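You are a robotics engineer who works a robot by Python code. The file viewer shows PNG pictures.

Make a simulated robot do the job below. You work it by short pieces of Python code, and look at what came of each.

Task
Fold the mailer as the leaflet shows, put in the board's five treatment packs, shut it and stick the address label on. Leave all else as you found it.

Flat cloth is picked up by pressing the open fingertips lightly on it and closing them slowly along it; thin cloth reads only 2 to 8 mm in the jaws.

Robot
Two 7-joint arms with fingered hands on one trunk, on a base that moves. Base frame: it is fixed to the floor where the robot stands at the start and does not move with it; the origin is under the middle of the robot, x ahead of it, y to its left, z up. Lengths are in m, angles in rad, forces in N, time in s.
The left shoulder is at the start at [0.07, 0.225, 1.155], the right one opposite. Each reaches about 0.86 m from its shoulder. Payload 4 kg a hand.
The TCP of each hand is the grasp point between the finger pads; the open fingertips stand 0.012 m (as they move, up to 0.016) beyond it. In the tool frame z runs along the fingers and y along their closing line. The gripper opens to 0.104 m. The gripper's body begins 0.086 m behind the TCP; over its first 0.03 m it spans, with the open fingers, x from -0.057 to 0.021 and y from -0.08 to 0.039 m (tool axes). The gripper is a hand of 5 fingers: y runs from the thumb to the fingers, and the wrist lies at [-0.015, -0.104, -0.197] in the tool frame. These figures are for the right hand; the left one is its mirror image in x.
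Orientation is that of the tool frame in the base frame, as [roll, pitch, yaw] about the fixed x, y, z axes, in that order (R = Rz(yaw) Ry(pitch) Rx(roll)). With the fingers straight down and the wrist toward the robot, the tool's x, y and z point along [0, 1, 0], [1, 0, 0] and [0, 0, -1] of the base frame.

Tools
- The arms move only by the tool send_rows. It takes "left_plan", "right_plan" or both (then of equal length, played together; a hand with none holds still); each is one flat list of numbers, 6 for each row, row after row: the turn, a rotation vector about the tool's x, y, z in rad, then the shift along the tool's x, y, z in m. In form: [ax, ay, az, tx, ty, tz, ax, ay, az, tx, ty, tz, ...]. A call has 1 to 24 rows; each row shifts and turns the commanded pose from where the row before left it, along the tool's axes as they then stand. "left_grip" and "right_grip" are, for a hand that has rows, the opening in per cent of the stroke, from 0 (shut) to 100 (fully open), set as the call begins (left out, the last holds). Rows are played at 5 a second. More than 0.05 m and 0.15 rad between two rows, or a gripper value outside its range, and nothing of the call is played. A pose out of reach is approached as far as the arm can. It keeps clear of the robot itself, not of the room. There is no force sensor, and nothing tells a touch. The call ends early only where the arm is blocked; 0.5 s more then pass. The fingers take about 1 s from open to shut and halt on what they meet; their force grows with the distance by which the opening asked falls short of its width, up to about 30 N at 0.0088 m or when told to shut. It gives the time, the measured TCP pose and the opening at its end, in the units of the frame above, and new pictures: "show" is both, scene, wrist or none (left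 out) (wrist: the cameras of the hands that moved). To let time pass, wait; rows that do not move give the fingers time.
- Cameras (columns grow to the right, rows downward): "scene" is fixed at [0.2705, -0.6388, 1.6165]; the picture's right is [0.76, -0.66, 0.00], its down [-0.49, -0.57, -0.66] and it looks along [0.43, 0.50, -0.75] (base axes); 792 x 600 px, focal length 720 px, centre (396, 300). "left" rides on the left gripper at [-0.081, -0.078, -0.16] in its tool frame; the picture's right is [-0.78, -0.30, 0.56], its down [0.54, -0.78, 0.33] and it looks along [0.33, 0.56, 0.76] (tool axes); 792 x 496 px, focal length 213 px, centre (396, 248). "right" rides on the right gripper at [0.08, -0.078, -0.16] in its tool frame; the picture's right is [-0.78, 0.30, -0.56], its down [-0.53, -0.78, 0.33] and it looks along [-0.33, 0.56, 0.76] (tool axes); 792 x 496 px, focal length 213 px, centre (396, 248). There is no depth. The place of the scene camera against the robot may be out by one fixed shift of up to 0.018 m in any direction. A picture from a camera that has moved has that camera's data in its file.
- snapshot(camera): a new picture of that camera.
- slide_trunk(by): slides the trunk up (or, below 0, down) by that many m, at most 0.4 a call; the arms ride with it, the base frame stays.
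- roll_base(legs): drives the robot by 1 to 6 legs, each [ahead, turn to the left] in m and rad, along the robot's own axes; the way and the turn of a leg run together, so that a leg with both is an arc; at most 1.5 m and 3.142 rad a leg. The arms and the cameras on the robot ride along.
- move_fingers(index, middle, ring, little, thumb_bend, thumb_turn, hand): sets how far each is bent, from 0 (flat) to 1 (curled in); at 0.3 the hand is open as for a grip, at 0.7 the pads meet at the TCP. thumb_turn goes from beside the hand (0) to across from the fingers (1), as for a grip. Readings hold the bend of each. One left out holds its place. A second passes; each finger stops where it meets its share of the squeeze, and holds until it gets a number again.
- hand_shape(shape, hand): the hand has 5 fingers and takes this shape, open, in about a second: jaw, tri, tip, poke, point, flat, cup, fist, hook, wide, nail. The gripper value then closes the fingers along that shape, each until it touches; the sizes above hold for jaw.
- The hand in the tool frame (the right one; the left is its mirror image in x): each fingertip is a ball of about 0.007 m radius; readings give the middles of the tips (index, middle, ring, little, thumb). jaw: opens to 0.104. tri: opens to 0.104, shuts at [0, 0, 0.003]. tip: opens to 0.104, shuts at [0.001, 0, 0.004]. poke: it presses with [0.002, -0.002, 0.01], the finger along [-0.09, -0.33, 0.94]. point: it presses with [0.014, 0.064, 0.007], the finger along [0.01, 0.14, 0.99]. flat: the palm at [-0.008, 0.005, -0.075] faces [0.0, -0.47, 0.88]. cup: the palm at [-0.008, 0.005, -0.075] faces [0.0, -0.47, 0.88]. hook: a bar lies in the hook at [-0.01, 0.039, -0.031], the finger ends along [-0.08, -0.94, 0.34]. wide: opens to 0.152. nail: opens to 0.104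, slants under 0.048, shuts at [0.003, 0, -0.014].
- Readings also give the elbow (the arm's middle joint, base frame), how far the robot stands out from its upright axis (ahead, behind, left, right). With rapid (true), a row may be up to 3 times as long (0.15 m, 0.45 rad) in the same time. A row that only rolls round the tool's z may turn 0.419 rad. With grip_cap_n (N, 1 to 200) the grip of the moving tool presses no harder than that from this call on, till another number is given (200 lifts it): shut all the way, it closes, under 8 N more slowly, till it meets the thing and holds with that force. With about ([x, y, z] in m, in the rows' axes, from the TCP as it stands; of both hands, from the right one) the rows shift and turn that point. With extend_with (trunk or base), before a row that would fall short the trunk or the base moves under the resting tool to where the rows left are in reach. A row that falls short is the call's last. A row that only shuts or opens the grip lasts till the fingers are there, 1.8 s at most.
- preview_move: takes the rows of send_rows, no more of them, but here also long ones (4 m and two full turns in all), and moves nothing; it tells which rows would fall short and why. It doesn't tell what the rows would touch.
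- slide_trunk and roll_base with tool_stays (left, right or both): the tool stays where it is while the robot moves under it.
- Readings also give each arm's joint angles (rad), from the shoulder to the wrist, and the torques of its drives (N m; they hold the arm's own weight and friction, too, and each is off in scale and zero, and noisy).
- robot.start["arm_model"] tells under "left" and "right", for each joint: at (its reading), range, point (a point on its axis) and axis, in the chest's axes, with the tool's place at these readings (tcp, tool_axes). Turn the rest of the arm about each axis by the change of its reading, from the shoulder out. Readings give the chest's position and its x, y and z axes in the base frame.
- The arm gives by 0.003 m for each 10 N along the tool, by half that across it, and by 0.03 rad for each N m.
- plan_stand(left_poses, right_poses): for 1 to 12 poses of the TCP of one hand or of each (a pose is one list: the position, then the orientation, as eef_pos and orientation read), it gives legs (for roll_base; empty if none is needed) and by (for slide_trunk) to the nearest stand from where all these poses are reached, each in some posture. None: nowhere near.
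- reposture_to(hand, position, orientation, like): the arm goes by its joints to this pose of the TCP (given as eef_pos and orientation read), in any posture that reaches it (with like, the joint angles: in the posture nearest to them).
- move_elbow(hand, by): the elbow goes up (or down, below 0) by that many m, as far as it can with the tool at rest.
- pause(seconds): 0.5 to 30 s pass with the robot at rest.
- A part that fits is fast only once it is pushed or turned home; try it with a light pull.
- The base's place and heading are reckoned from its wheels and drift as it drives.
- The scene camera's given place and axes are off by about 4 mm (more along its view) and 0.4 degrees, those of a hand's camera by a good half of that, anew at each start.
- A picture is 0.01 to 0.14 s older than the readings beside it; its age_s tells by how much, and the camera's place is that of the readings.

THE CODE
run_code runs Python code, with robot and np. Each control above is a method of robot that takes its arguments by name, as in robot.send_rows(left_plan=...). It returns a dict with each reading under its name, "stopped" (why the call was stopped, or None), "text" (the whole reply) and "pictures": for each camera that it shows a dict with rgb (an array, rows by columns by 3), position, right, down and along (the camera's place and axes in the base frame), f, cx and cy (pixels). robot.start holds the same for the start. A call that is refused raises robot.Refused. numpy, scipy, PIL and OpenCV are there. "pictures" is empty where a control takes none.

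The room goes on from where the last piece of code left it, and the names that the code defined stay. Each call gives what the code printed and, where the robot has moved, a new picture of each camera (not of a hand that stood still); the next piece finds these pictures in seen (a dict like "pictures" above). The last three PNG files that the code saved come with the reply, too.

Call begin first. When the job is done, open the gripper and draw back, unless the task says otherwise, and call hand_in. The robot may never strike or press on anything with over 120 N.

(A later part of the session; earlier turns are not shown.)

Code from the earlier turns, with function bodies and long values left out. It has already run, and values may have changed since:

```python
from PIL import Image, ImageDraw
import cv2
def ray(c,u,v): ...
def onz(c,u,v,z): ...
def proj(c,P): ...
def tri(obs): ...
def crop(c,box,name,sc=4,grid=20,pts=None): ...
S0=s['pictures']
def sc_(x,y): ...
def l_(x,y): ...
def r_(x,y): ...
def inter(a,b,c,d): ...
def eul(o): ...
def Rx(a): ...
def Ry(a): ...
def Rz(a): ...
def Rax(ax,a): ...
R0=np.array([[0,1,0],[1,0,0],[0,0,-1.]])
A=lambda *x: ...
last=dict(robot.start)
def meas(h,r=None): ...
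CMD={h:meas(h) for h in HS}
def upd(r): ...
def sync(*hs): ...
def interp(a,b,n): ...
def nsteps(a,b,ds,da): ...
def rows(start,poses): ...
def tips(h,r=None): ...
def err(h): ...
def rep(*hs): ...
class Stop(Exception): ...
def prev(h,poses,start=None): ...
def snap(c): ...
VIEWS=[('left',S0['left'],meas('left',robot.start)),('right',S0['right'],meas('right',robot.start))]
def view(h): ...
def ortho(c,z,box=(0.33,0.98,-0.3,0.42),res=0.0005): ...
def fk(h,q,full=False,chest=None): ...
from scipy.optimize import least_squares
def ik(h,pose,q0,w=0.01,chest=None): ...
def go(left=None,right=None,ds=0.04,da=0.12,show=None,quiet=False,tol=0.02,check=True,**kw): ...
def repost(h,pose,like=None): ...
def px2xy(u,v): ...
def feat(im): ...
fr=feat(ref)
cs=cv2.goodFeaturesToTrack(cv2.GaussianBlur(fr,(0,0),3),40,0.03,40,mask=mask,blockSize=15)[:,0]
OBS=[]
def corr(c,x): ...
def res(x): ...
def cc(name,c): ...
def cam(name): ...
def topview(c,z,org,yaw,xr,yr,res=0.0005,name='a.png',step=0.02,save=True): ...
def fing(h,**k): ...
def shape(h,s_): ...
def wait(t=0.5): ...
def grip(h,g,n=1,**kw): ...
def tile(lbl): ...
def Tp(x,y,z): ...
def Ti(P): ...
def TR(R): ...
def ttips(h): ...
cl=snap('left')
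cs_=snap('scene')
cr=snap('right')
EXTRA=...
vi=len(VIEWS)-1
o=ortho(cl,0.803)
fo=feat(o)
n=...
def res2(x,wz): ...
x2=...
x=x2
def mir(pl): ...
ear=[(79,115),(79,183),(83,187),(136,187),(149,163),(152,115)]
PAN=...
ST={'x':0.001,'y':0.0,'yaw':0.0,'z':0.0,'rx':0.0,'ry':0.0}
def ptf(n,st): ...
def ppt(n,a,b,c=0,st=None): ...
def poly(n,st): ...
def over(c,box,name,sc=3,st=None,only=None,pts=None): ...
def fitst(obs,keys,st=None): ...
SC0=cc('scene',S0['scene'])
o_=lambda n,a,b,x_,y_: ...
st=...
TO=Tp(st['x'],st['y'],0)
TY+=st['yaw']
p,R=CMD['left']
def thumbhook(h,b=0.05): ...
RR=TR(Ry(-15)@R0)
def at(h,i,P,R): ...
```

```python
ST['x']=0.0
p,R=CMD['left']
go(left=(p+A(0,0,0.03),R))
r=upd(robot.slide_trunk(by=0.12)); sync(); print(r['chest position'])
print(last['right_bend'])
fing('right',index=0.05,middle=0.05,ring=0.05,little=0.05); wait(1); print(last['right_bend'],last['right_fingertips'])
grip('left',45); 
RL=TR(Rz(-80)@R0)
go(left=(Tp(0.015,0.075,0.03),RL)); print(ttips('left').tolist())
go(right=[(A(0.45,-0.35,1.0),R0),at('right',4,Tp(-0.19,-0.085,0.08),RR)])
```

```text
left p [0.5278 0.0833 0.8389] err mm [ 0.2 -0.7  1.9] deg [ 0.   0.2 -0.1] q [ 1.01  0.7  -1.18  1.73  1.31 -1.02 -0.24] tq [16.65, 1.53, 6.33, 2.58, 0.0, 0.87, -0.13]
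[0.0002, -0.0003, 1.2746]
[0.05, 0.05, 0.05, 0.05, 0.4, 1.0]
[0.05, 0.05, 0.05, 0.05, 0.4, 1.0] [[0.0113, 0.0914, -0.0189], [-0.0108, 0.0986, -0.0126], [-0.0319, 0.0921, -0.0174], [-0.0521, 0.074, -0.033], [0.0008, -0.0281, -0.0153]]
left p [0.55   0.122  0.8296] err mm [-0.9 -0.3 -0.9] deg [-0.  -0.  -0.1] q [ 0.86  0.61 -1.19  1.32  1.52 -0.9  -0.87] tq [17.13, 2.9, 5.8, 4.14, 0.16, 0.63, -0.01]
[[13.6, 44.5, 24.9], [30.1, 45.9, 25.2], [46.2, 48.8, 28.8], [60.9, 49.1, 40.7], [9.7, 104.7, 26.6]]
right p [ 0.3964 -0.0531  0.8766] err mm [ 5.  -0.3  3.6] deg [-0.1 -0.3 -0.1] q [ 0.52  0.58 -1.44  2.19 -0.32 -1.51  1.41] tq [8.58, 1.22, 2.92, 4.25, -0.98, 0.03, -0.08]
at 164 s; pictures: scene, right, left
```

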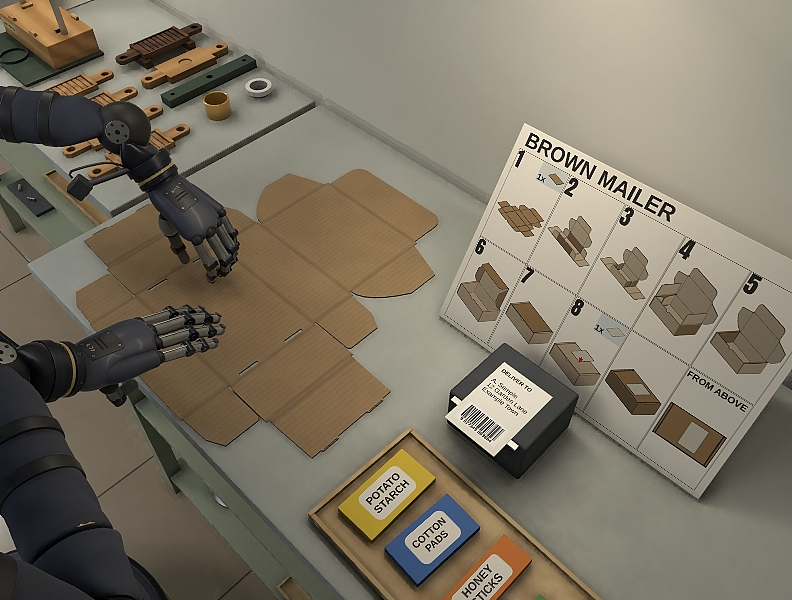

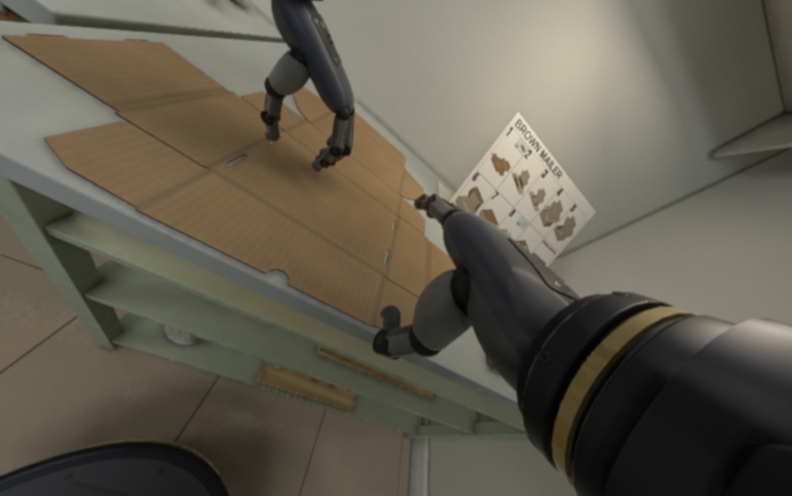

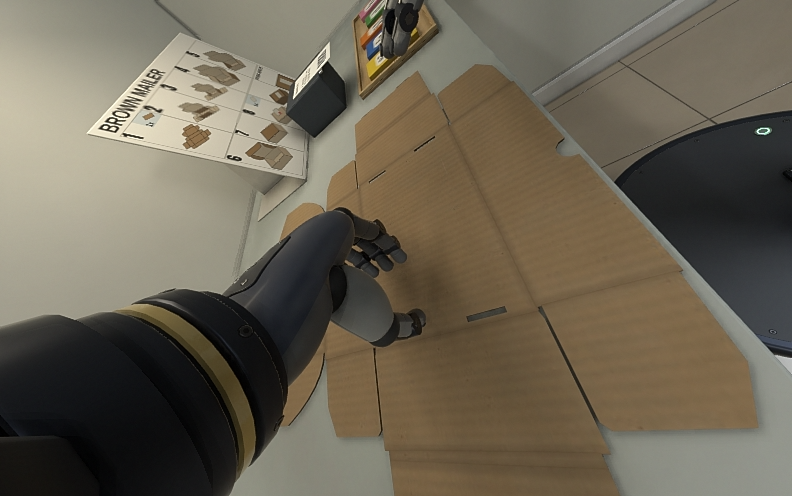

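```python
def fine(h,n=1):
    for _ in range(n):
        tg=CMD[h]; wait(0.5); sync(h); go(**{h:tg},quiet=True)
def mv(h,d,frame=True,**k):
    p,R=CMD[h]; return go(**{h:(p+(Rz(TY)@A(*d) if frame else A(*d)),R)},**k)
def touch(h,maxd,step=0.0015,thr=1.5,dirn=(0,0,-1),verbose=False):
    d=Rz(TY)@A(*dirn); d/=np.linalg.norm(d); wait(0.5); e0=err(h)[0]; t0=np.array(last[h+'_fingertips']); s_=0
    while s_<maxd:
        p,R=CMD[h]; go(**{h:(p+d*step,R)},quiet=True,check=False); s_+=step
        e=-(err(h)[0]-e0)@d; df=np.abs(np.array(last[h+'_fingertips'])-t0).max()*1000
        if verbose: print(round(s_*1000,1),round(e,1),round(df,1),last[h+'_joint torques'][:4])
        if e+df>thr+0.6:
            wait(0.5); e=-(err(h)[0]-e0)@d
            if e+df>thr: print(h,'touch after',round(s_*1000,1),'e',round(e,1),'df',round(df,1),'tips',ttips(h).tolist()); return True
    print(h,'no touch',ttips(h).tolist()); return False
go(left=(Tp(0.015,0.075,0.022),RL)); fine('left'); touch('left',0.015,thr=2.0,verbose=True)
RR=TR(Ry(-6)@R0)
go(right=at('right',4,Tp(-0.160,0.0,0.03),RR)); fine('right')
go(right=at('right',4,Tp(-0.160,0.0,0.014),RR)); touch('right',0.014,step=0.001,thr=1.0,verbose=True)
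over(cam('right'),(280,220,480,400),'a.png',5,pts=tips('right'))
```

```text
left p [0.551  0.1207 0.8219] err mm [ 0.1 -1.6 -0.6] deg [-0.  -0.  -0.1] q [ 0.85  0.59 -1.19  1.3   1.52 -0.89 -0.89] tq [16.71, 3.16, 5.17, 3.92, 0.22, 0.77, 0.06]
1.5 -0.7 0.0 [15.67, 2.76, 5.62, 3.14]
3.0 -0.5 0.0 [15.53, 3.04, 6.23, 3.55]
4.5 -0.3 0.0 [16.67, 3.02, 5.78, 3.79]
6.0 0.3 0.0 [16.15, 2.31, 5.11, 3.77]
7.5 0.1 0.0 [16.3, 2.44, 5.36, 3.61]
9.0 0.7 0.0 [15.63, 2.86, 5.87, 3.27]
10.5 1.6 0.0 [14.32, 2.25, 5.36, 2.75]
12.0 3.0 0.0 [14.13, 2.1, 4.12, 2.25]
left touch after 12.0 e 3.3 df 0.0 tips [[17.0, 45.3, 10.2], [33.4, 46.8, 10.5], [49.5, 49.7, 14.1], [64.1, 49.9, 26.1], [12.9, 105.5, 11.9]]
right p [0.4151 0.0306 0.82  ] err mm [ 2.6 -3.7  1.8] deg [-0.1 -0.2 -0.1] q [ 0.54  0.29 -1.41  1.84 -0.16 -1.47  1.36] tq [9.99, -2.74, 2.51, 4.26, -0.98, -0.14, -0.03]
right p [0.412  0.0349 0.8035] err mm [-0.5  0.6  1.3] deg [ 0.  -0.3 -0.1] q [ 0.53  0.28 -1.44  1.8  -0.18 -1.44  1.4 ] tq [9.93, -2.7, 2.67, 4.3, -0.94, -0.09, -0.07]
1.0 -0.5 0.0 [9.94, -2.71, 2.61, 4.24]
2.0 -0.7 0.0 [9.95, -3.19, 2.59, 3.85]
3.0 0.3 0.0 [9.81, -3.26, 2.56, 3.85]
4.0 0.2 0.0 [10.59, -3.09, 2.73, 3.79]
5.0 0.4 0.0 [10.15, -2.41, 2.68, 4.13]
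6.0 -0.8 0.0 [10.01, -2.45, 2.75, 4.08]
7.0 -0.3 0.0 [9.82, -2.5, 2.63, 3.99]
8.0 1.6 0.0 [9.94, -2.97, 2.47, 3.86]
right touch after 8.0 e 1.6 df 0.0 tips [[-42.5, 10.0, 25.3], [-34.2, -10.9, 20.2], [-41.2, -32.0, 24.3], [-61.0, -52.1, 37.8], [-160.4, 1.0, 9.0]]
at 178 s; pictures: scene, right, left, a.png
```

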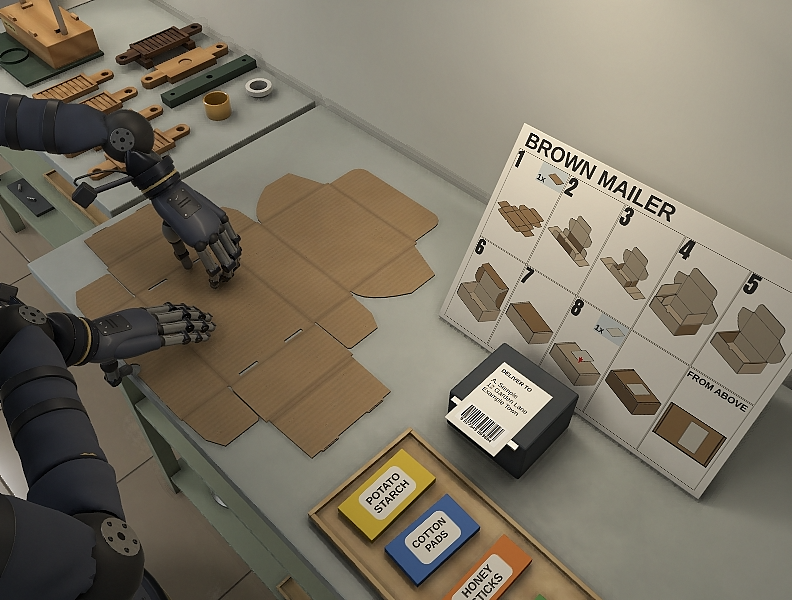

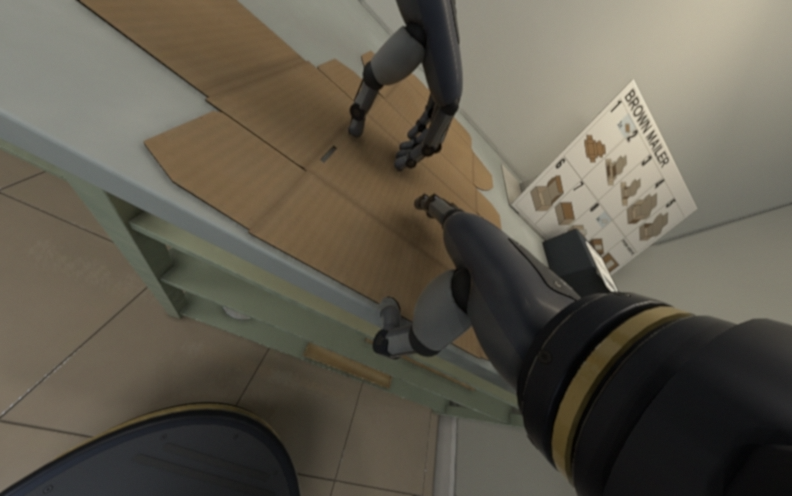

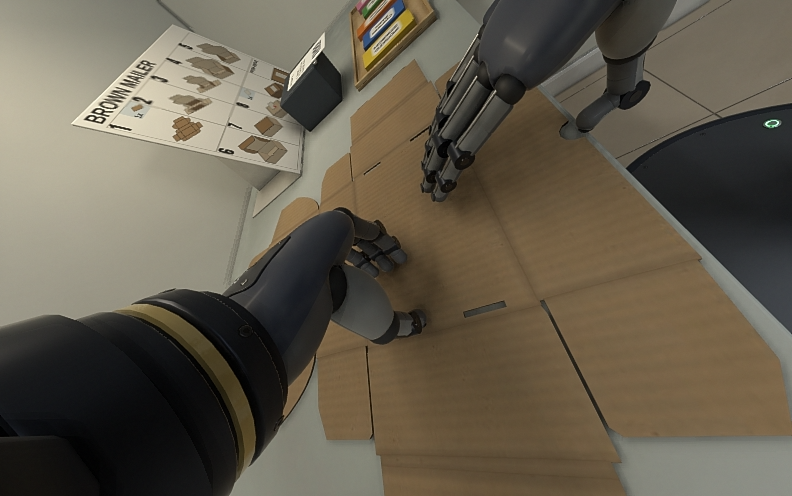

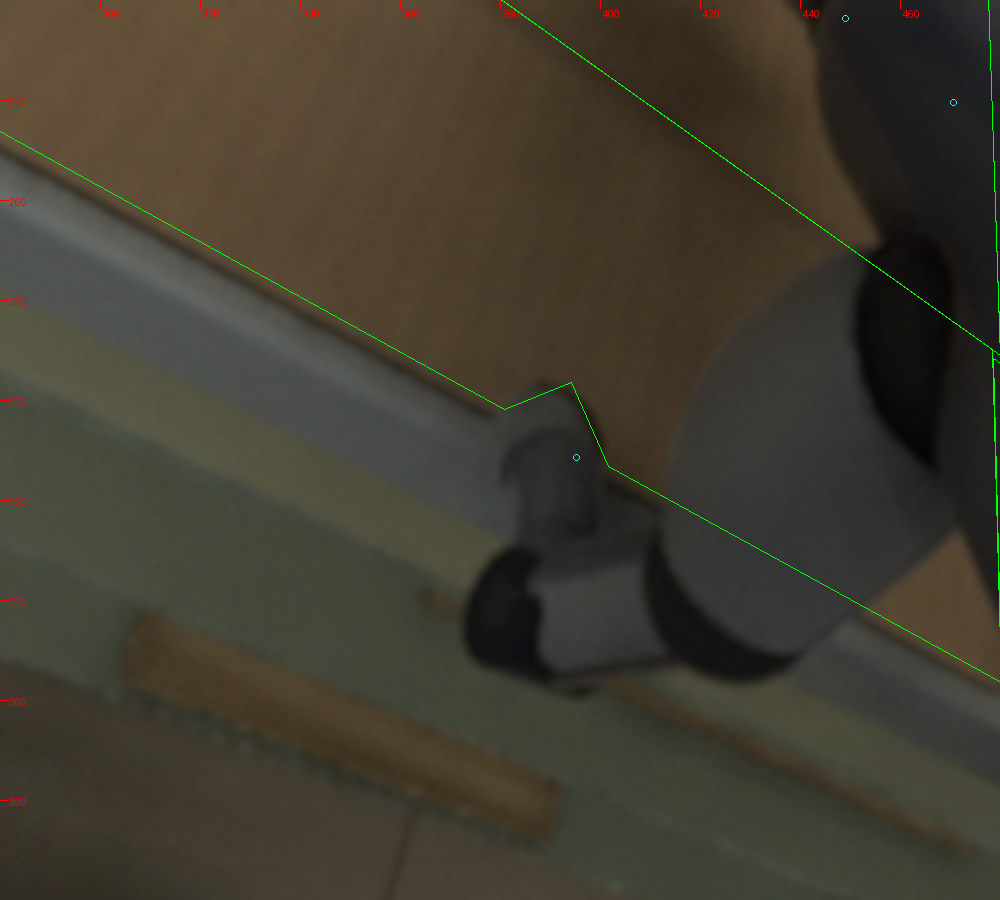

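```python
def stat(h): 
    e=err(h); print(h,'tips',ttips(h)[[0,4]].tolist(),'err',(e[0]@Rz(TY)).round(1),e[1].round(1),'tq',last[h+'_joint torques'])
for i in range(3):
    mv('right',(0,0,-0.0015),quiet=True); wait(0.5); stat('right')
tl=[]
def ltile(h,box,sc=4): 
    c=snap(h); tl.append(np.array(Image.fromarray(c['rgb']).crop(box).resize(((box[2]-box[0])*sc,(box[3]-box[1])*sc),Image.LANCZOS)))
def flush(n=3,name='a.png'):
    while len(tl)%n: tl.append(tl[0]*0)
    Image.fromarray(np.vstack([np.hstack(tl[i:i+n]) for i in range(0,len(tl),n)])).save(name); tl.clear()
ltile('left',(530,70,650,170))
for i in range(5):
    mv('right',(0.004,0,0),quiet=True); wait(0.5); stat('right'); ltile('left',(530,70,650,170))
    if abs(err('right')[0][0])>4: break
flush()
```

```text
right tips [[-41.6, 11.1, 23.2], [-159.5, 2.1, 7.1]] err [0.6 2.1 2.7] [ 0.  -0.2 -0.1] tq [9.88, -2.65, 2.55, 2.97, -0.93, -0.16, -0.1]
right tips [[-43.0, 12.2, 24.3], [-161.5, 2.1, 7.5]] err [-0.9  3.   5.5] [ 0.1 -0.  -0. ] tq [9.16, -1.13, 1.89, 2.31, -0.49, -0.12, -0.16]
right tips [[-43.0, 12.7, 23.5], [-161.6, 2.6, 7.4]] err [-1.   3.5  6.7] [ 0.1  0.3 -0. ] tq [8.15, -0.71, 1.24, 1.02, -0.37, -0.04, -0.1]
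right tips [[-39.9, 13.0, 22.6], [-160.3, 3.2, 7.1]] err [-2.   3.9  6. ] [ 0.1  0.4 -0. ] tq [9.01, -0.75, 1.84, 0.65, -0.71, -0.12, -0.11]
right tips [[-35.2, 11.8, 22.3], [-155.7, 2.0, 6.6]] err [-1.3  2.6  5.5] [ 0.1  0.3 -0. ] tq [9.19, -0.64, 1.86, 0.96, -0.78, -0.19, -0.12]
right tips [[-31.7, 11.1, 23.7], [-152.2, 1.3, 8.2]] err [-1.8  1.9  7.1] [ 0.1  0.4 -0. ] tq [10.46, 0.03, 2.65, 0.78, -1.05, -0.03, -0.1]
right tips [[-28.6, 13.8, 22.4], [-149.3, 2.6, 6.4]] err [-2.7  4.4  5.8] [0.  0.4 0.1] tq [10.48, -0.72, 2.72, 0.47, -1.14, 0.16, -0.02]
right tips [[-25.5, 11.5, 23.5], [-146.2, 0.4, 7.5]] err [-3.6  2.1  6.9] [0.  0.4 0.1] tq [10.46, -1.03, 2.73, 0.7, -1.12, 0.07, -0.07]
at 187 s; pictures: scene, right, a.png
```

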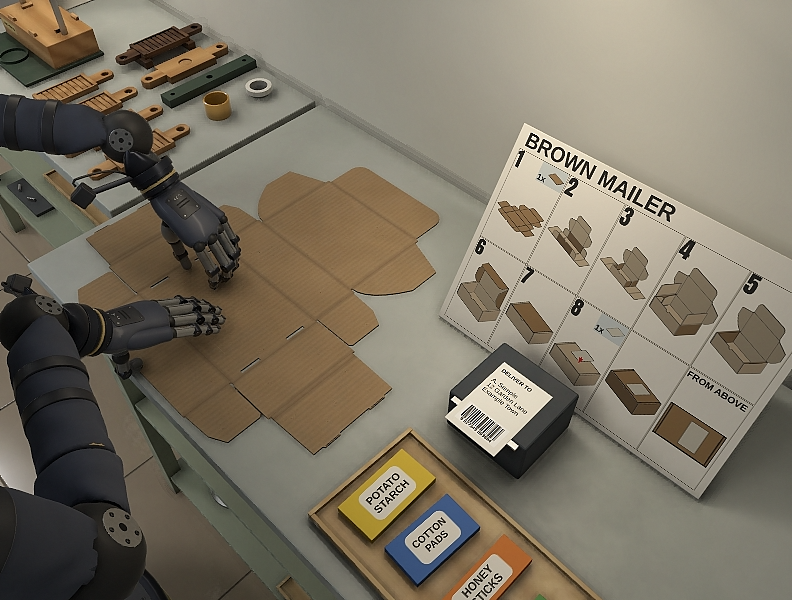

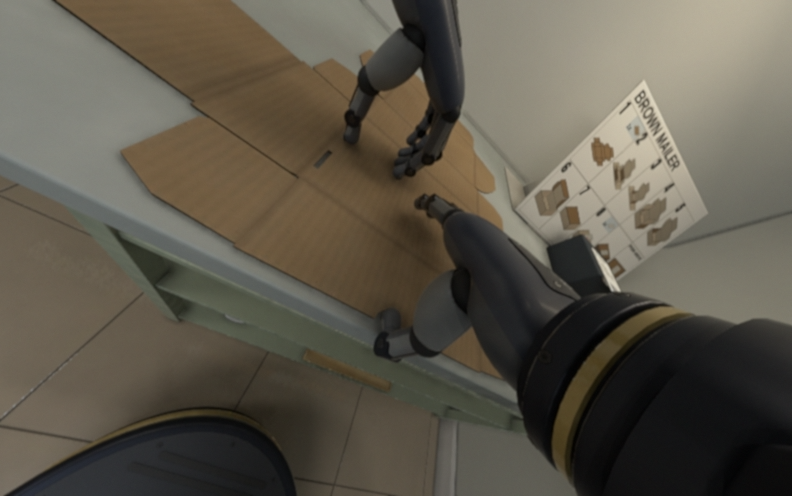

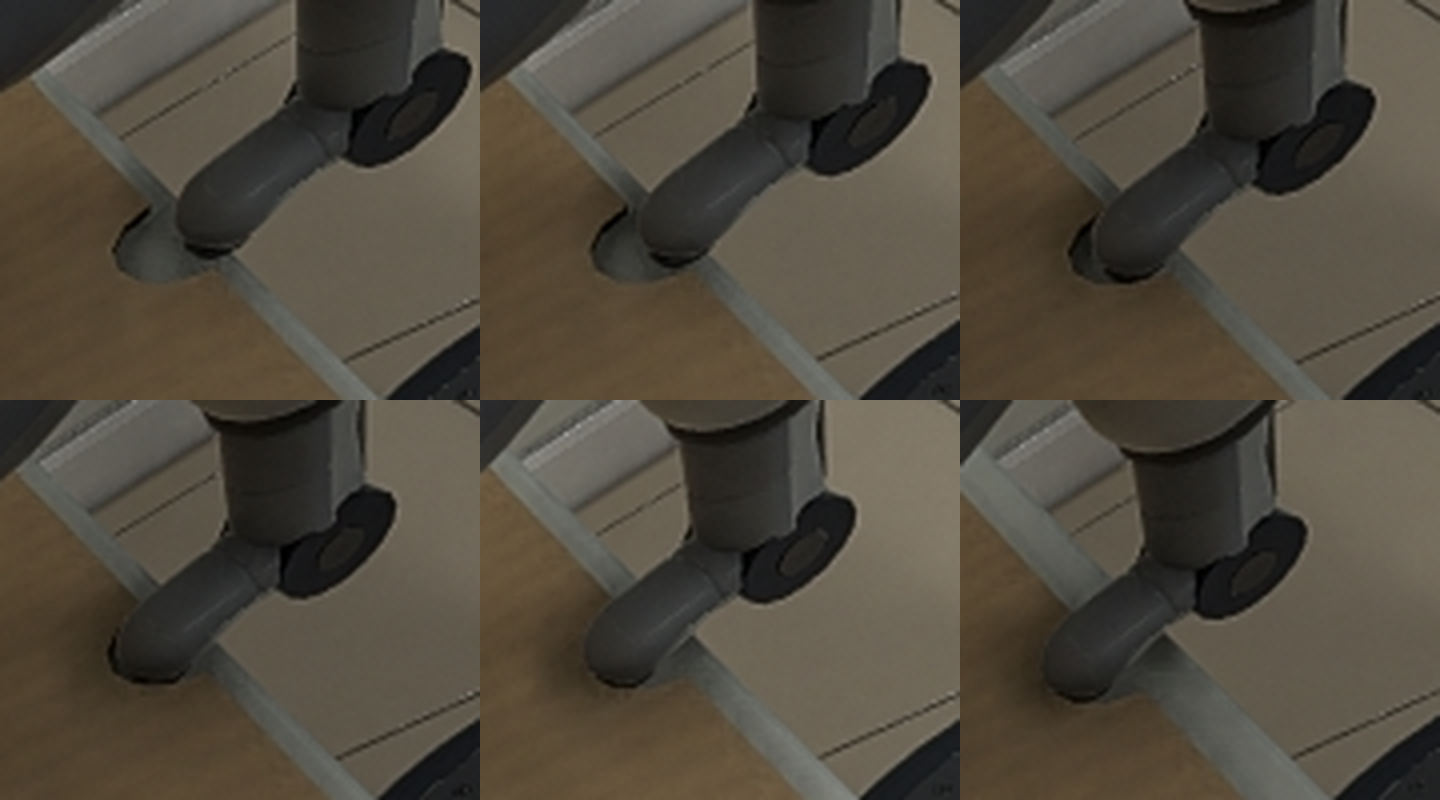

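```python
for i in range(6):
    mv('right',(0.0004*i,0,0.004),quiet=True); wait(0.5); stat('right'); ltile('left',(510,70,630,170))
flush()
```

```text
right tips [[-24.0, 11.1, 25.1], [-144.6, 0.2, 8.3]] err [-1.9  1.9  3.9] [ 0.1  0.  -0. ] tq [11.42, -2.29, 3.51, 2.81, -1.35, 0.09, -0.04]
right tips [[-23.2, 10.5, 26.1], [-143.9, 1.2, 8.2]] err [-1.4  1.2  0.6] [-0.  -0.2 -0. ] tq [11.81, -3.06, 3.56, 4.4, -1.35, 0.23, 0.0]
right tips [[-21.6, 11.0, 29.0], [-140.4, 1.7, 11.9]] err [-0.6  1.9 -0.6] [ 0.1 -0.3 -0.1] tq [10.74, -2.96, 2.86, 4.01, -0.9, -0.01, -0.08]
right tips [[-19.7, 10.5, 34.1], [-138.6, 1.2, 17.0]] err [0.1 1.4 0.5] [ 0.1 -0.3 -0.1] tq [10.59, -2.77, 2.97, 3.74, -0.9, -0.04, -0.11]
right tips [[-16.8, 10.9, 38.5], [-135.6, 1.6, 21.4]] err [1.4 1.7 0.9] [ 0.1 -0.3 -0.1] tq [11.28, -2.54, 3.14, 3.95, -0.92, -0.02, -0.09]
right tips [[-15.9, 9.7, 41.6], [-134.7, 0.4, 24.5]] err [ 0.3  0.6 -0. ] [ 0.1 -0.3 -0.1] tq [11.23, -2.86, 3.06, 3.79, -0.93, -0.02, -0.08]
at 195 s; pictures: scene, right, a.png
```

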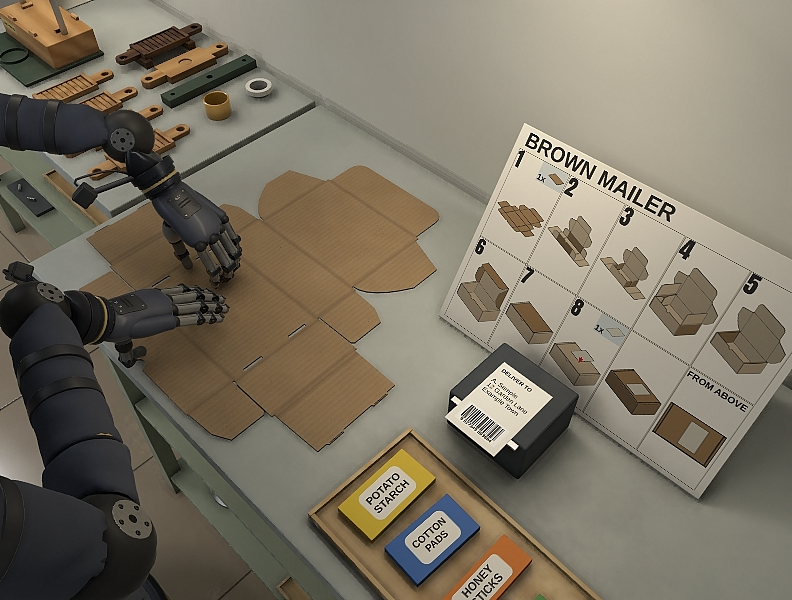

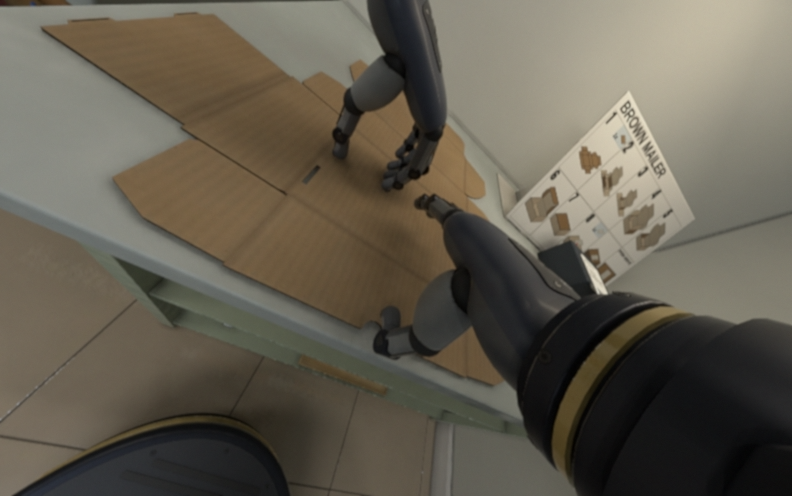

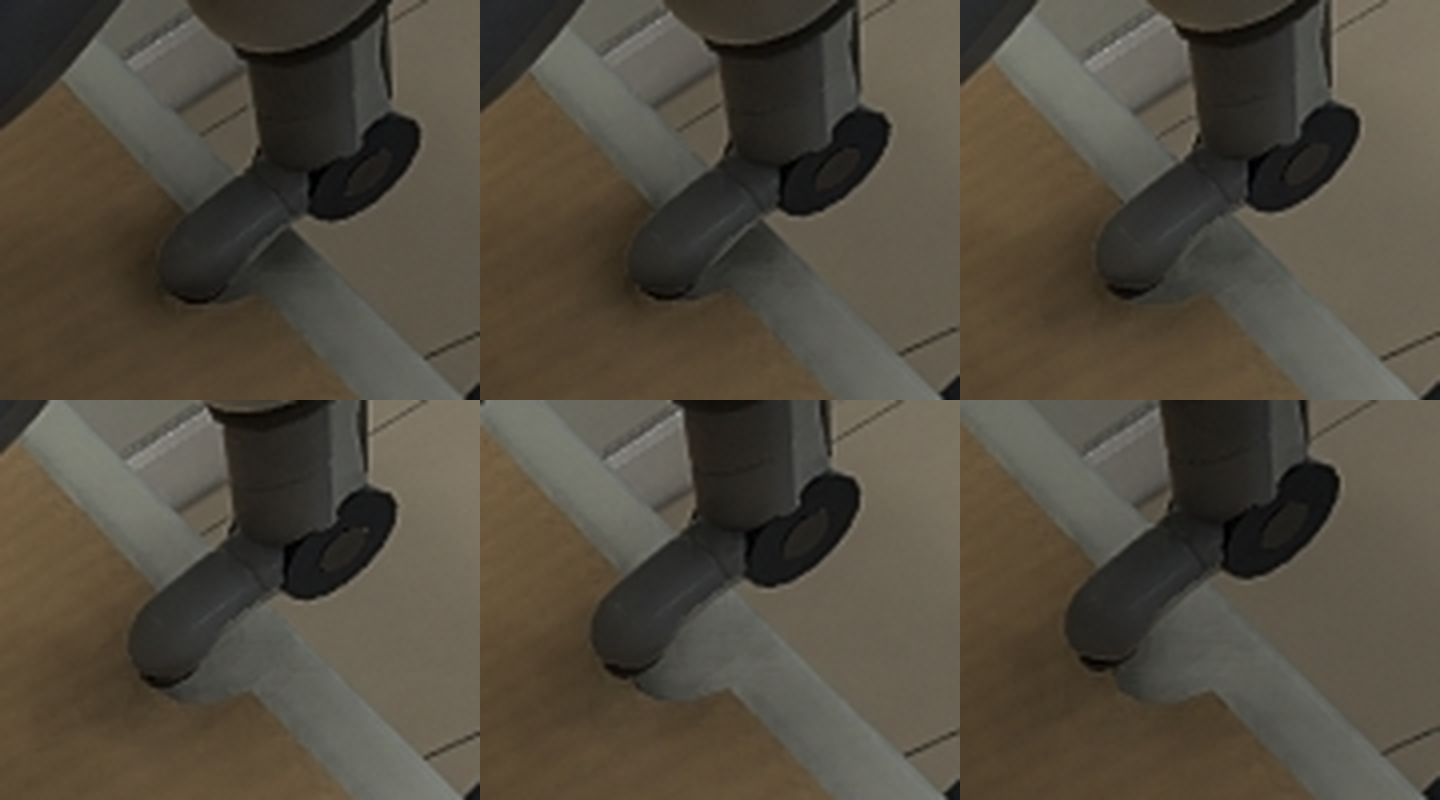

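```python
from scipy.optimize import minimize
from scipy.ndimage import map_coordinates
def edgefit(cams,keys,only=None,st=None,sig=(3,1.5,0.8),verbose=True):
    st=dict(st or ST); sc=np.array([0.001 if k in 'xyz' else (0.3 if k in('yaw','rx','ry') else 1.) for k in keys]); z=np.zeros(len(keys))
    names=only or list(PAN); S={}
    for n in names:
        pl=np.array(PAN[n][3],float); pts=[];dirs=[]
        for a,b in zip(pl,np.roll(pl,-1,0)):
            m=max(1,int(np.linalg.norm(b-a)/5))
            for t in (np.arange(m)+0.5)/m: pts.append([*(a+(b-a)*t),0]); dirs.append([*((b-a)/np.linalg.norm(b-a)),0])
        S[n]=(np.array(pts)/1000,np.array(dirs))
    for sg in sig:
        G=[]
        for c in cams:
            f=c['rgb'].astype(np.float32); ch=(f[...,0]-f[...,2])/(f.sum(2)+30)*6; lu=np.log(f.sum(2)+30)*0.5
            ok=cv2.erode((f[...,0]>62).astype(np.uint8),np.ones((1,1))).astype(np.float32)
            hand=cv2.dilate(cv2.erode(1-ok,np.ones((4,4))),np.ones((9,9)))
            g=[]
            for a in (ch,lu):
                a=cv2.GaussianBlur(a,(0,0),sg); gy,gx=np.gradient(a); g.append((gx*(1-hand)*sg,gy*(1-hand)*sg))
            G.append(g)
        def cost(z):
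            s2=dict(st); s2.update({k:st[k]+z[i]*sc[i] for i,k in enumerate(keys)}); P=[];D=[]
            for n in names:
                R,t=ptf(n,s2); P.append(S[n][0]@R.T+t); D.append(S[n][1]@R.T)
            P=np.vstack(P);D=np.vstack(D);tot=0
            for c,g in zip(cams,G):
                w=(P-c['position'])@c['along']>0.02
                uv=proj(c,P[w]); d=proj(c,P[w]+D[w]*0.001)-uv; d/=np.linalg.norm(d,axis=1)[:,None]+1e-9
                co=[uv[:,1]-0.5,uv[:,0]-0.5]
                for gx,gy in g:
                    tot+=np.tanh(np.abs(map_coordinates(gx,co,order=1)*d[:,1]-map_coordinates(gy,co,order=1)*d[:,0])*4).sum()
            return -tot
        z=minimize(cost,z,method='Nelder-Mead',options=dict(initial_simplex=np.vstack([z,z+np.eye(len(z))*sg*1.5]),xatol=0.1,fatol=0.02,maxfev=150*len(z))).x
    st.update({k:float(st[k]+z[i]*sc[i]) for i,k in enumerate(keys)})
    if verbose: print({k:round(st[k],4 if k in 'xyz' else 1) for k in keys})
    return st
mv('left',(0,0.05,0.06),quiet=True); mv('right',(0,-0.04,0.04),quiet=True)
shape('right','flat'); wait(2); print(last['right_fingertips'])
ST['x']=0.009; ST=edgefit([cam('scene')],['x','y','yaw'])
RR=TR(R0)
go(right=at('right',1,Tp(0.06,0.0,0.03),RR)); fine('right'); go(right=at('right',1,Tp(0.06,0.0,0.016),RR))
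touch('right',0.02,thr=3,verbose=True)
mv('right',(-0.02,0,0),ds=0.004); stat('right')
ST=edgefit([cam('scene')],['x','y','yaw'],sig=(8,3,1.5,0.8))
```

```text
[[0.0113, 0.0925, -0.0198], [-0.0113, 0.1061, -0.0202], [-0.0325, 0.0971, -0.0238], [-0.0547, 0.0748, -0.0356], [0.0407, 0.0563, -0.0474]]
{'x': 0.0074, 'y': 0.0006, 'yaw': 0.5}
right p [0.4948 0.0551 0.8122] err mm [-0.7  1.5  1.9] deg [ 0. -0.  0.] q [ 0.68  0.16 -1.31  1.53  0.09 -1.34  1.23] tq [13.03, -3.48, 3.23, 3.96, -0.91, 0.17, -0.03]
right p [0.497  0.0541 0.7954] err mm [ 1.5  0.5 -0.9] deg [-0.2 -0.1 -0.1] q [ 0.66  0.15 -1.32  1.48  0.07 -1.29  1.24] tq [13.03, -3.23, 3.24, 3.87, -0.9, 0.05, -0.04]
1.5 0.5 0.0 [13.04, -4.13, 3.19, 3.73]
3.0 0.1 0.0 [13.19, -4.24, 2.94, 3.54]
4.5 -1.0 0.0 [13.25, -3.37, 3.1, 3.6]
6.0 0.8 0.0 [12.98, -3.99, 3.13, 3.56]
7.5 -0.7 1.5 [12.61, -3.33, 2.82, 3.57]
9.0 -0.0 1.7 [12.05, -2.67, 2.49, 2.9]
10.5 0.2 1.7 [11.59, -2.8, 2.32, 2.66]
12.0 1.6 2.6 [10.68, -3.3, 1.83, 2.49]
right touch after 12.0 e 2.0 df 2.6 tips [[51.0, 21.9, 8.4], [63.1, -0.4, 7.8], [53.1, -21.6, 10.5], [30.6, -43.8, 21.9], [12.1, 51.7, 33.3]]
right p [0.4794 0.0531 0.7844] err mm [3.8 1.2 0.1] deg [ 0.1 -1.1 -0.1] q [ 0.63  0.17 -1.36  1.51  0.02 -1.29  1.29] tq [9.51, -2.97, 1.23, 2.6, 0.45, -0.41, -0.14]
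right tips [[33.4, 24.4, 10.0], [-6.7, 52.8, 32.4]] err [3.9 0.9 0.1] [ 0.1 -1.1 -0.1] tq [9.51, -2.97, 1.23, 2.6, 0.45, -0.41, -0.14]
{'x': 0.0016, 'y': 0.0007, 'yaw': 0.5}
at 210 s; pictures: scene, right, left
```

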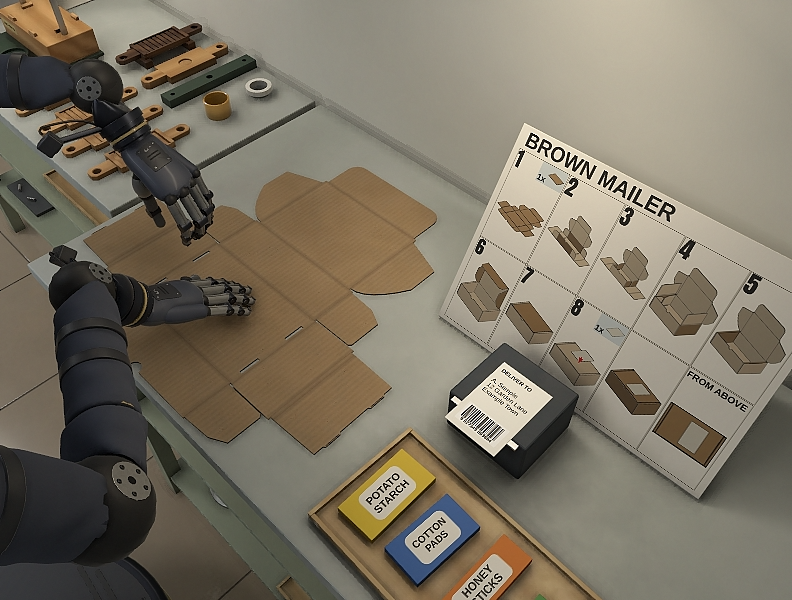

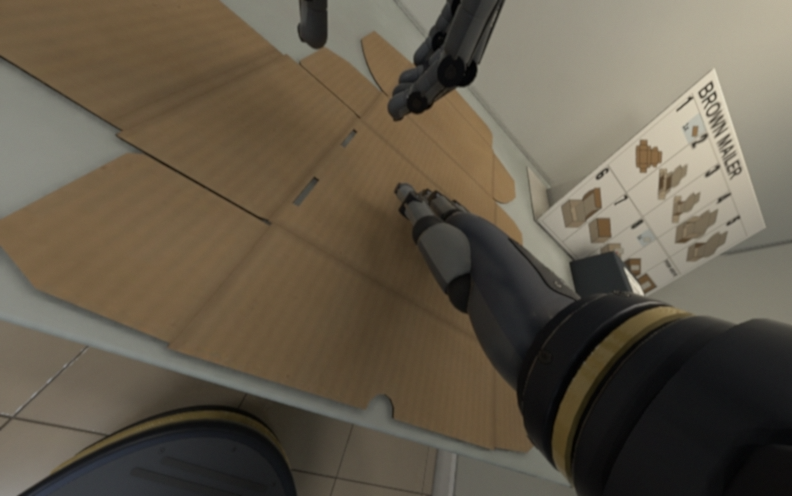

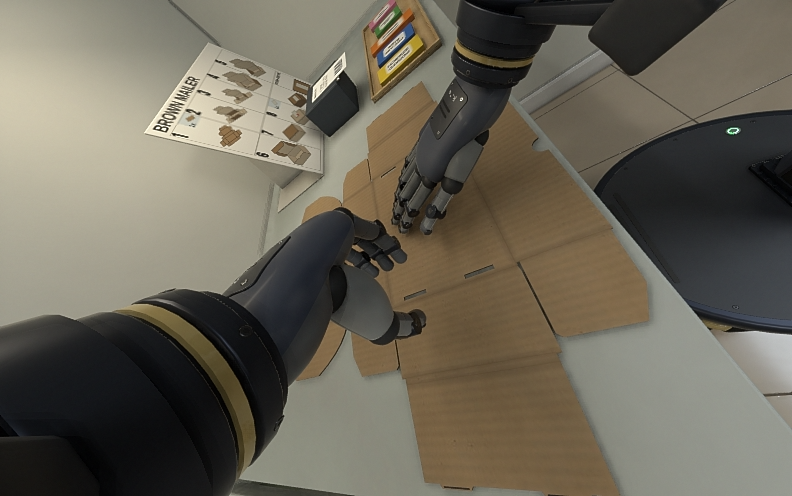

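```python
mv('right',(0,0,-0.003),quiet=True)
for i in range(5):
    mv('right',(-0.012,0,0),ds=0.004,quiet=True); stat('right')
    ST=edgefit([cam('scene')],['x','y','yaw'],sig=(6,3,1.5,0.8))
    if ST['x']<-0.028: break
over(cam('scene'),(30,150,460,500),'a.png',2)
```

```text
right tips [[20.8, 23.2, 10.0], [-19.5, 51.5, 32.0]] err [ 3.6 -0.5  2.3] [ 0.1 -1.6  0. ] tq [7.28, -2.08, 0.26, 1.89, 0.95, -0.48, -0.1]
{'x': -0.0025, 'y': 0.0006, 'yaw': 0.5}
right tips [[9.1, 24.5, 11.3], [-31.3, 52.8, 33.3]] err [3.9 0.7 3.6] [ 0.  -1.6  0. ] tq [6.73, -2.07, 0.05, 2.14, 1.05, -0.5, -0.07]
{'x': -0.0066, 'y': 0.0008, 'yaw': 0.4}
right tips [[-2.5, 26.2, 12.0], [-42.9, 54.5, 33.8]] err [4.4 2.4 3.9] [ 0.  -1.8  0. ] tq [5.97, -1.46, -0.1, 1.97, 1.12, -0.63, -0.12]
{'x': -0.0117, 'y': 0.0009, 'yaw': 0.4}
right tips [[-14.8, 24.6, 12.3], [-55.2, 52.9, 34.3]] err [4.  1.  4.4] [ 0.2 -1.7 -0. ] tq [7.22, -1.63, 0.16, 2.22, 1.08, -0.55, -0.06]
{'x': -0.0149, 'y': 0.0012, 'yaw': 0.4}
right tips [[-26.0, 23.5, 10.7], [-66.3, 51.8, 32.7]] err [ 4.9 -0.1  2.8] [ 0.2 -1.7 -0. ] tq [5.34, -2.3, -0.42, 1.89, 1.19, -0.54, -0.06]
{'x': -0.0166, 'y': 0.0011, 'yaw': 0.3}
at 216 s; pictures: scene, right, a.png
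```

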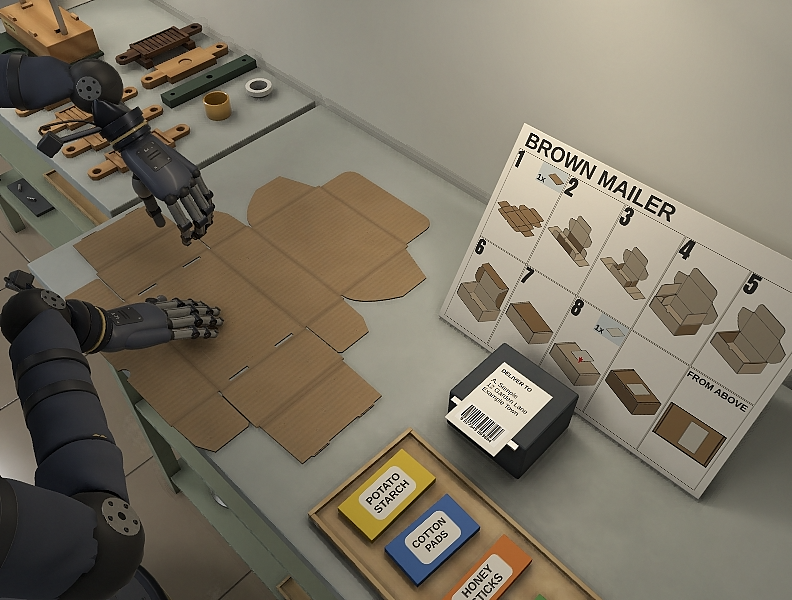

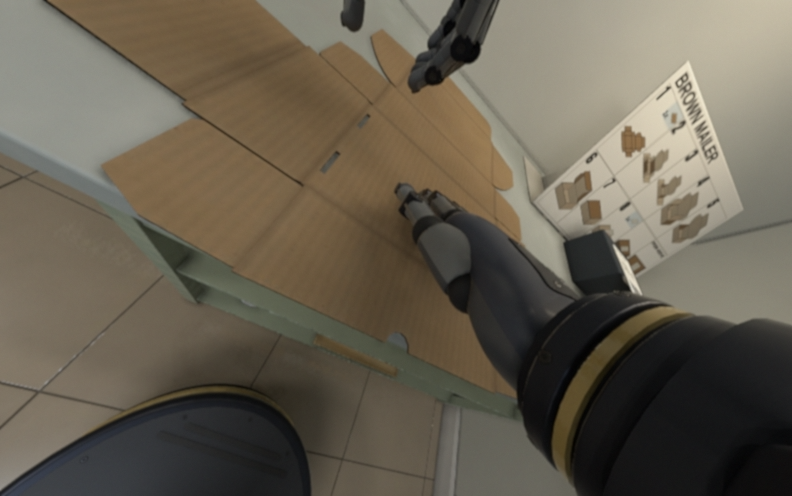

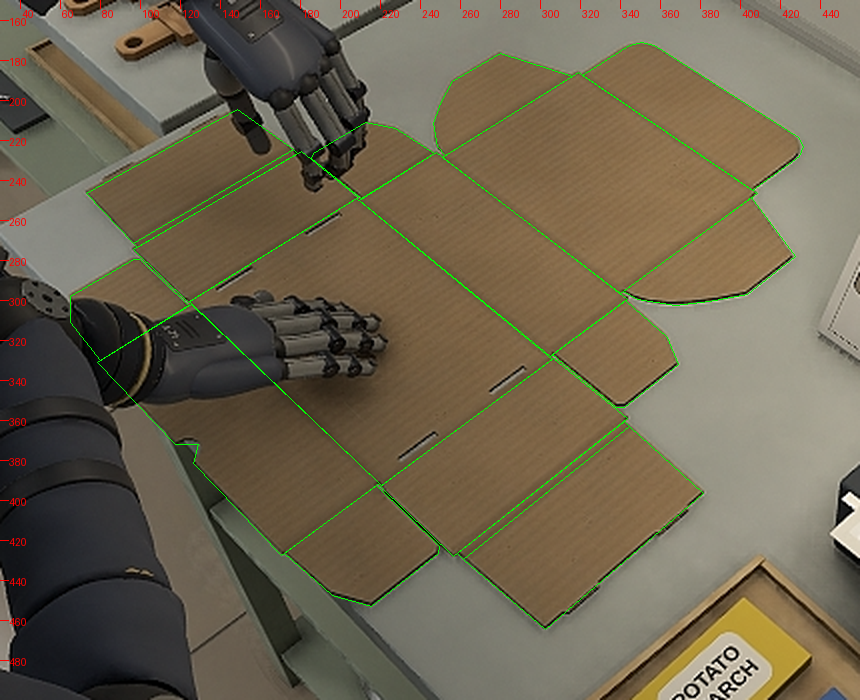

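```python
p0=CMD['right'][0].copy()
mv('right',(0,0,0.02),quiet=True); mv('right',(0.065,0,0),quiet=True); mv('right',(0,0,-0.018),ds=0.01,quiet=True)
for i in range(5):
    mv('right',(-0.012,0,0),ds=0.004,quiet=True)
    ST=edgefit([cam('scene')],['x','y','yaw'],sig=(6,3,1.5,0.8))
    if ST['x']<-0.03: break
mv('right',(0,0,0.05),quiet=True); mv('right',(-0.05,-0.08,0.04),quiet=True)
thumbhook('right')
def Bp(x,y,z): return ppt('base',x*1000,y*1000,z*1000)
def BR(R): return Rz(TY+ST['yaw'])@R
def Bi(P): R,t=ptf('base',ST); return (np.array(P)-t)@R
def ttips(h): return (Bi(tips(h))*1000).round(1)
RL=BR(Rz(-80)@R0)
go(left=(Bp(0.015,0.06,0.03),RL)); fine('left'); go(left=(Bp(0.015,0.06,0.009),RL),ds=0.005); stat('left')
RR=BR(Ry(-20)@R0)
go(right=at('right',4,Bp(-0.175,-0.06,0.04),RR)); fine('right'); print(ttips('right').tolist())
```

```text
{'x': -0.0249, 'y': 0.0013, 'yaw': 0.3}
{'x': -0.0317, 'y': 0.0012, 'yaw': 0.2}
[0.09, 0.18, 0.23, 0.34, 0.41, 1.0] [[0.0103, 0.0881, -0.0168], [-0.0094, 0.0803, -0.0043], [-0.0298, 0.0697, -0.0102], [-0.0458, 0.0543, -0.0252], [0.0011, -0.0295, -0.015]]
left p [0.5202 0.1086 0.8311] err mm [-0.1  2.8  0.6] deg [-0.1 -0.1 -0.3] q [ 0.83  0.65 -1.21  1.47  1.44 -0.86 -0.74] tq [15.32, 2.98, 6.01, 3.43, 0.26, 0.83, -0.11]
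left p [0.5211 0.1044 0.8153] err mm [ 0.8 -1.4  5.8] deg [ 0.1 -0.2  0.3] q [ 0.82  0.63 -1.24  1.42  1.44 -0.82 -0.76] tq [12.72, 2.69, 2.76, 2.36, -0.31, 0.36, -0.07]
left tips [[15.7, 28.4, 10.5], [10.0, 90.1, 12.1]] err [ 0.6 -1.5  5.8] [ 0.1 -0.2  0.3] tq [12.72, 2.69, 2.76, 2.36, -0.31, 0.36, -0.07]
right p [ 0.3737 -0.0286  0.8368] err mm [-1.   0.3  0.3] deg [ 0.1  0.  -0.3] q [ 0.42  0.5  -1.53  2.06 -0.55 -1.47  1.5 ] tq [7.35, 0.3, 1.94, 3.98, -1.11, -0.04, -0.04]
[[-62.8, -50.0, 83.3], [-53.1, -71.5, 82.4], [-61.1, -92.5, 84.5], [-84.7, -112.2, 92.1], [-174.7, -61.2, 39.4]]
at 235 s; pictures: scene, right, left
```

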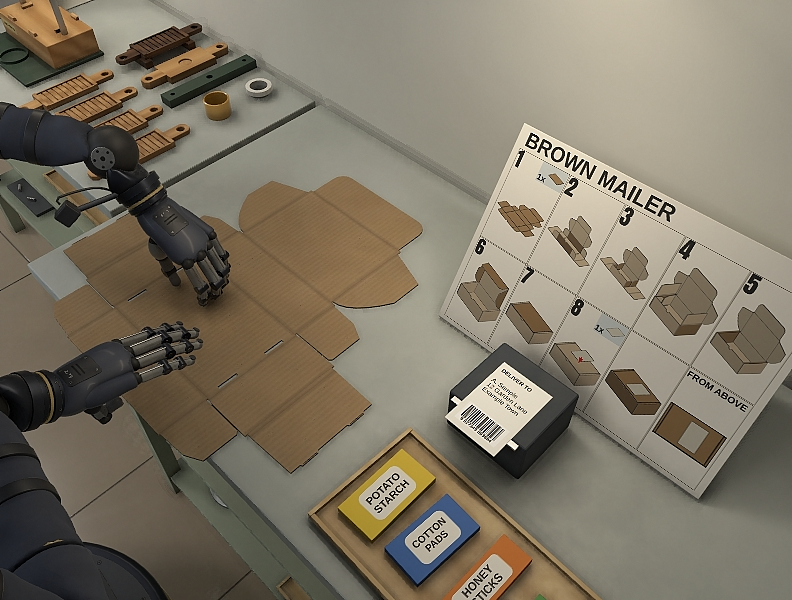

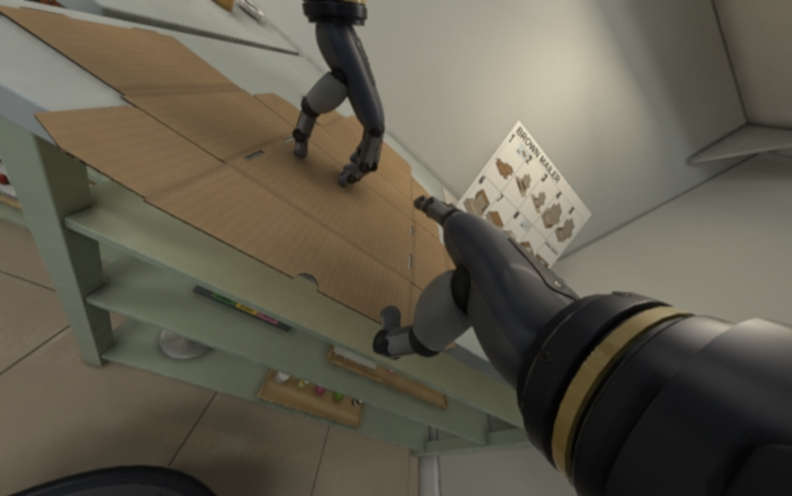

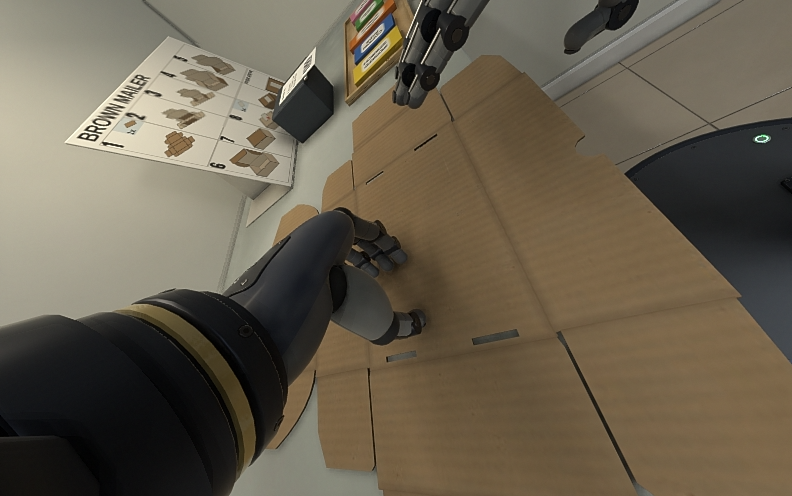

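```python
def arcF(th,r=0.066,off=0.010,y=-0.06):
    t=np.radians(th); return Bp(-0.0765-r*np.cos(t)-off*np.sin(t),y,r*np.sin(t)-off*np.cos(t))
go(right=[at('right',4,Bp(-0.175,-0.06,-0.017),RR),at('right',4,Bp(-0.143,-0.06,-0.017),RR)],ds=0.012)
go(right=[at('right',4,arcF(t),RR) for t in range(0,46,5)]); stat('right')
ST['F']=45; over(cam('scene'),(30,200,400,500),'a.png',2)
go(right=[at('right',4,arcF(t),RR) for t in range(50,91,5)]); stat('right')
ST['F']=90; over(cam('scene'),(30,200,400,500),'b.png',2)
go(right=[at('right',4,arcF(t),RR) for t in range(85,39,-5)]); wait(1); stat('right')
over(cam('scene'),(30,200,400,500),'c.png',2)
```

```text
right p [ 0.4086 -0.0276  0.7795] err mm [ 2.1 -1.6  0. ] deg [-0.  -0.5  0.2] q [ 0.44  0.47 -1.54  1.83 -0.57 -1.3   1.61] tq [8.03, 0.12, 2.25, 4.29, -1.19, -0.19, -0.02]
right p [ 0.4188 -0.025   0.834 ] err mm [-0.4 -0.1 -2.1] deg [ 0.  -0.8  0.4] q [ 0.5   0.49 -1.5   1.98 -0.47 -1.39  1.5 ] tq [12.09, -1.48, 4.63, 5.73, -1.96, 0.24, 0.07]
right tips [[-19.4, -49.0, 82.2], [-132.3, -61.6, 35.2]] err [-0.4 -0.1 -2.1] [ 0.  -0.8  0.4] tq [12.09, -1.48, 4.63, 5.73, -1.96, 0.24, 0.07]
right p [ 0.4656 -0.0191  0.8634] err mm [ 1.4  0.5 -0.9] deg [ 0.1 -0.5  0.3] q [ 0.59  0.46 -1.43  1.96 -0.34 -1.37  1.42] tq [13.46, -2.25, 5.1, 4.29, -1.81, 0.37, 0.04]
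right tips [[28.0, -47.6, 111.3], [-85.1, -59.8, 64.7]] err [ 1.4  0.4 -0.9] [ 0.1 -0.5  0.3] tq [13.46, -2.25, 5.1, 4.29, -1.81, 0.37, 0.04]
right p [ 0.4196 -0.0233  0.8326] err mm [ 2.2  0.5 -0.5] deg [ 0.1 -0.5  0.3] q [ 0.49  0.48 -1.5   1.97 -0.48 -1.39  1.5 ] tq [9.05, 0.07, 2.67, 3.92, -1.15, -0.08, -0.04]
right tips [[-18.1, -47.7, 80.8], [-129.1, -58.8, 36.0]] err [ 2.3  0.3 -0.2] [ 0.1 -0.5  0.3] tq [9.12, -0.37, 2.54, 3.93, -1.1, -0.11, -0.07]
at 245 s; pictures: scene, right, a.png, b.png, c.png
```

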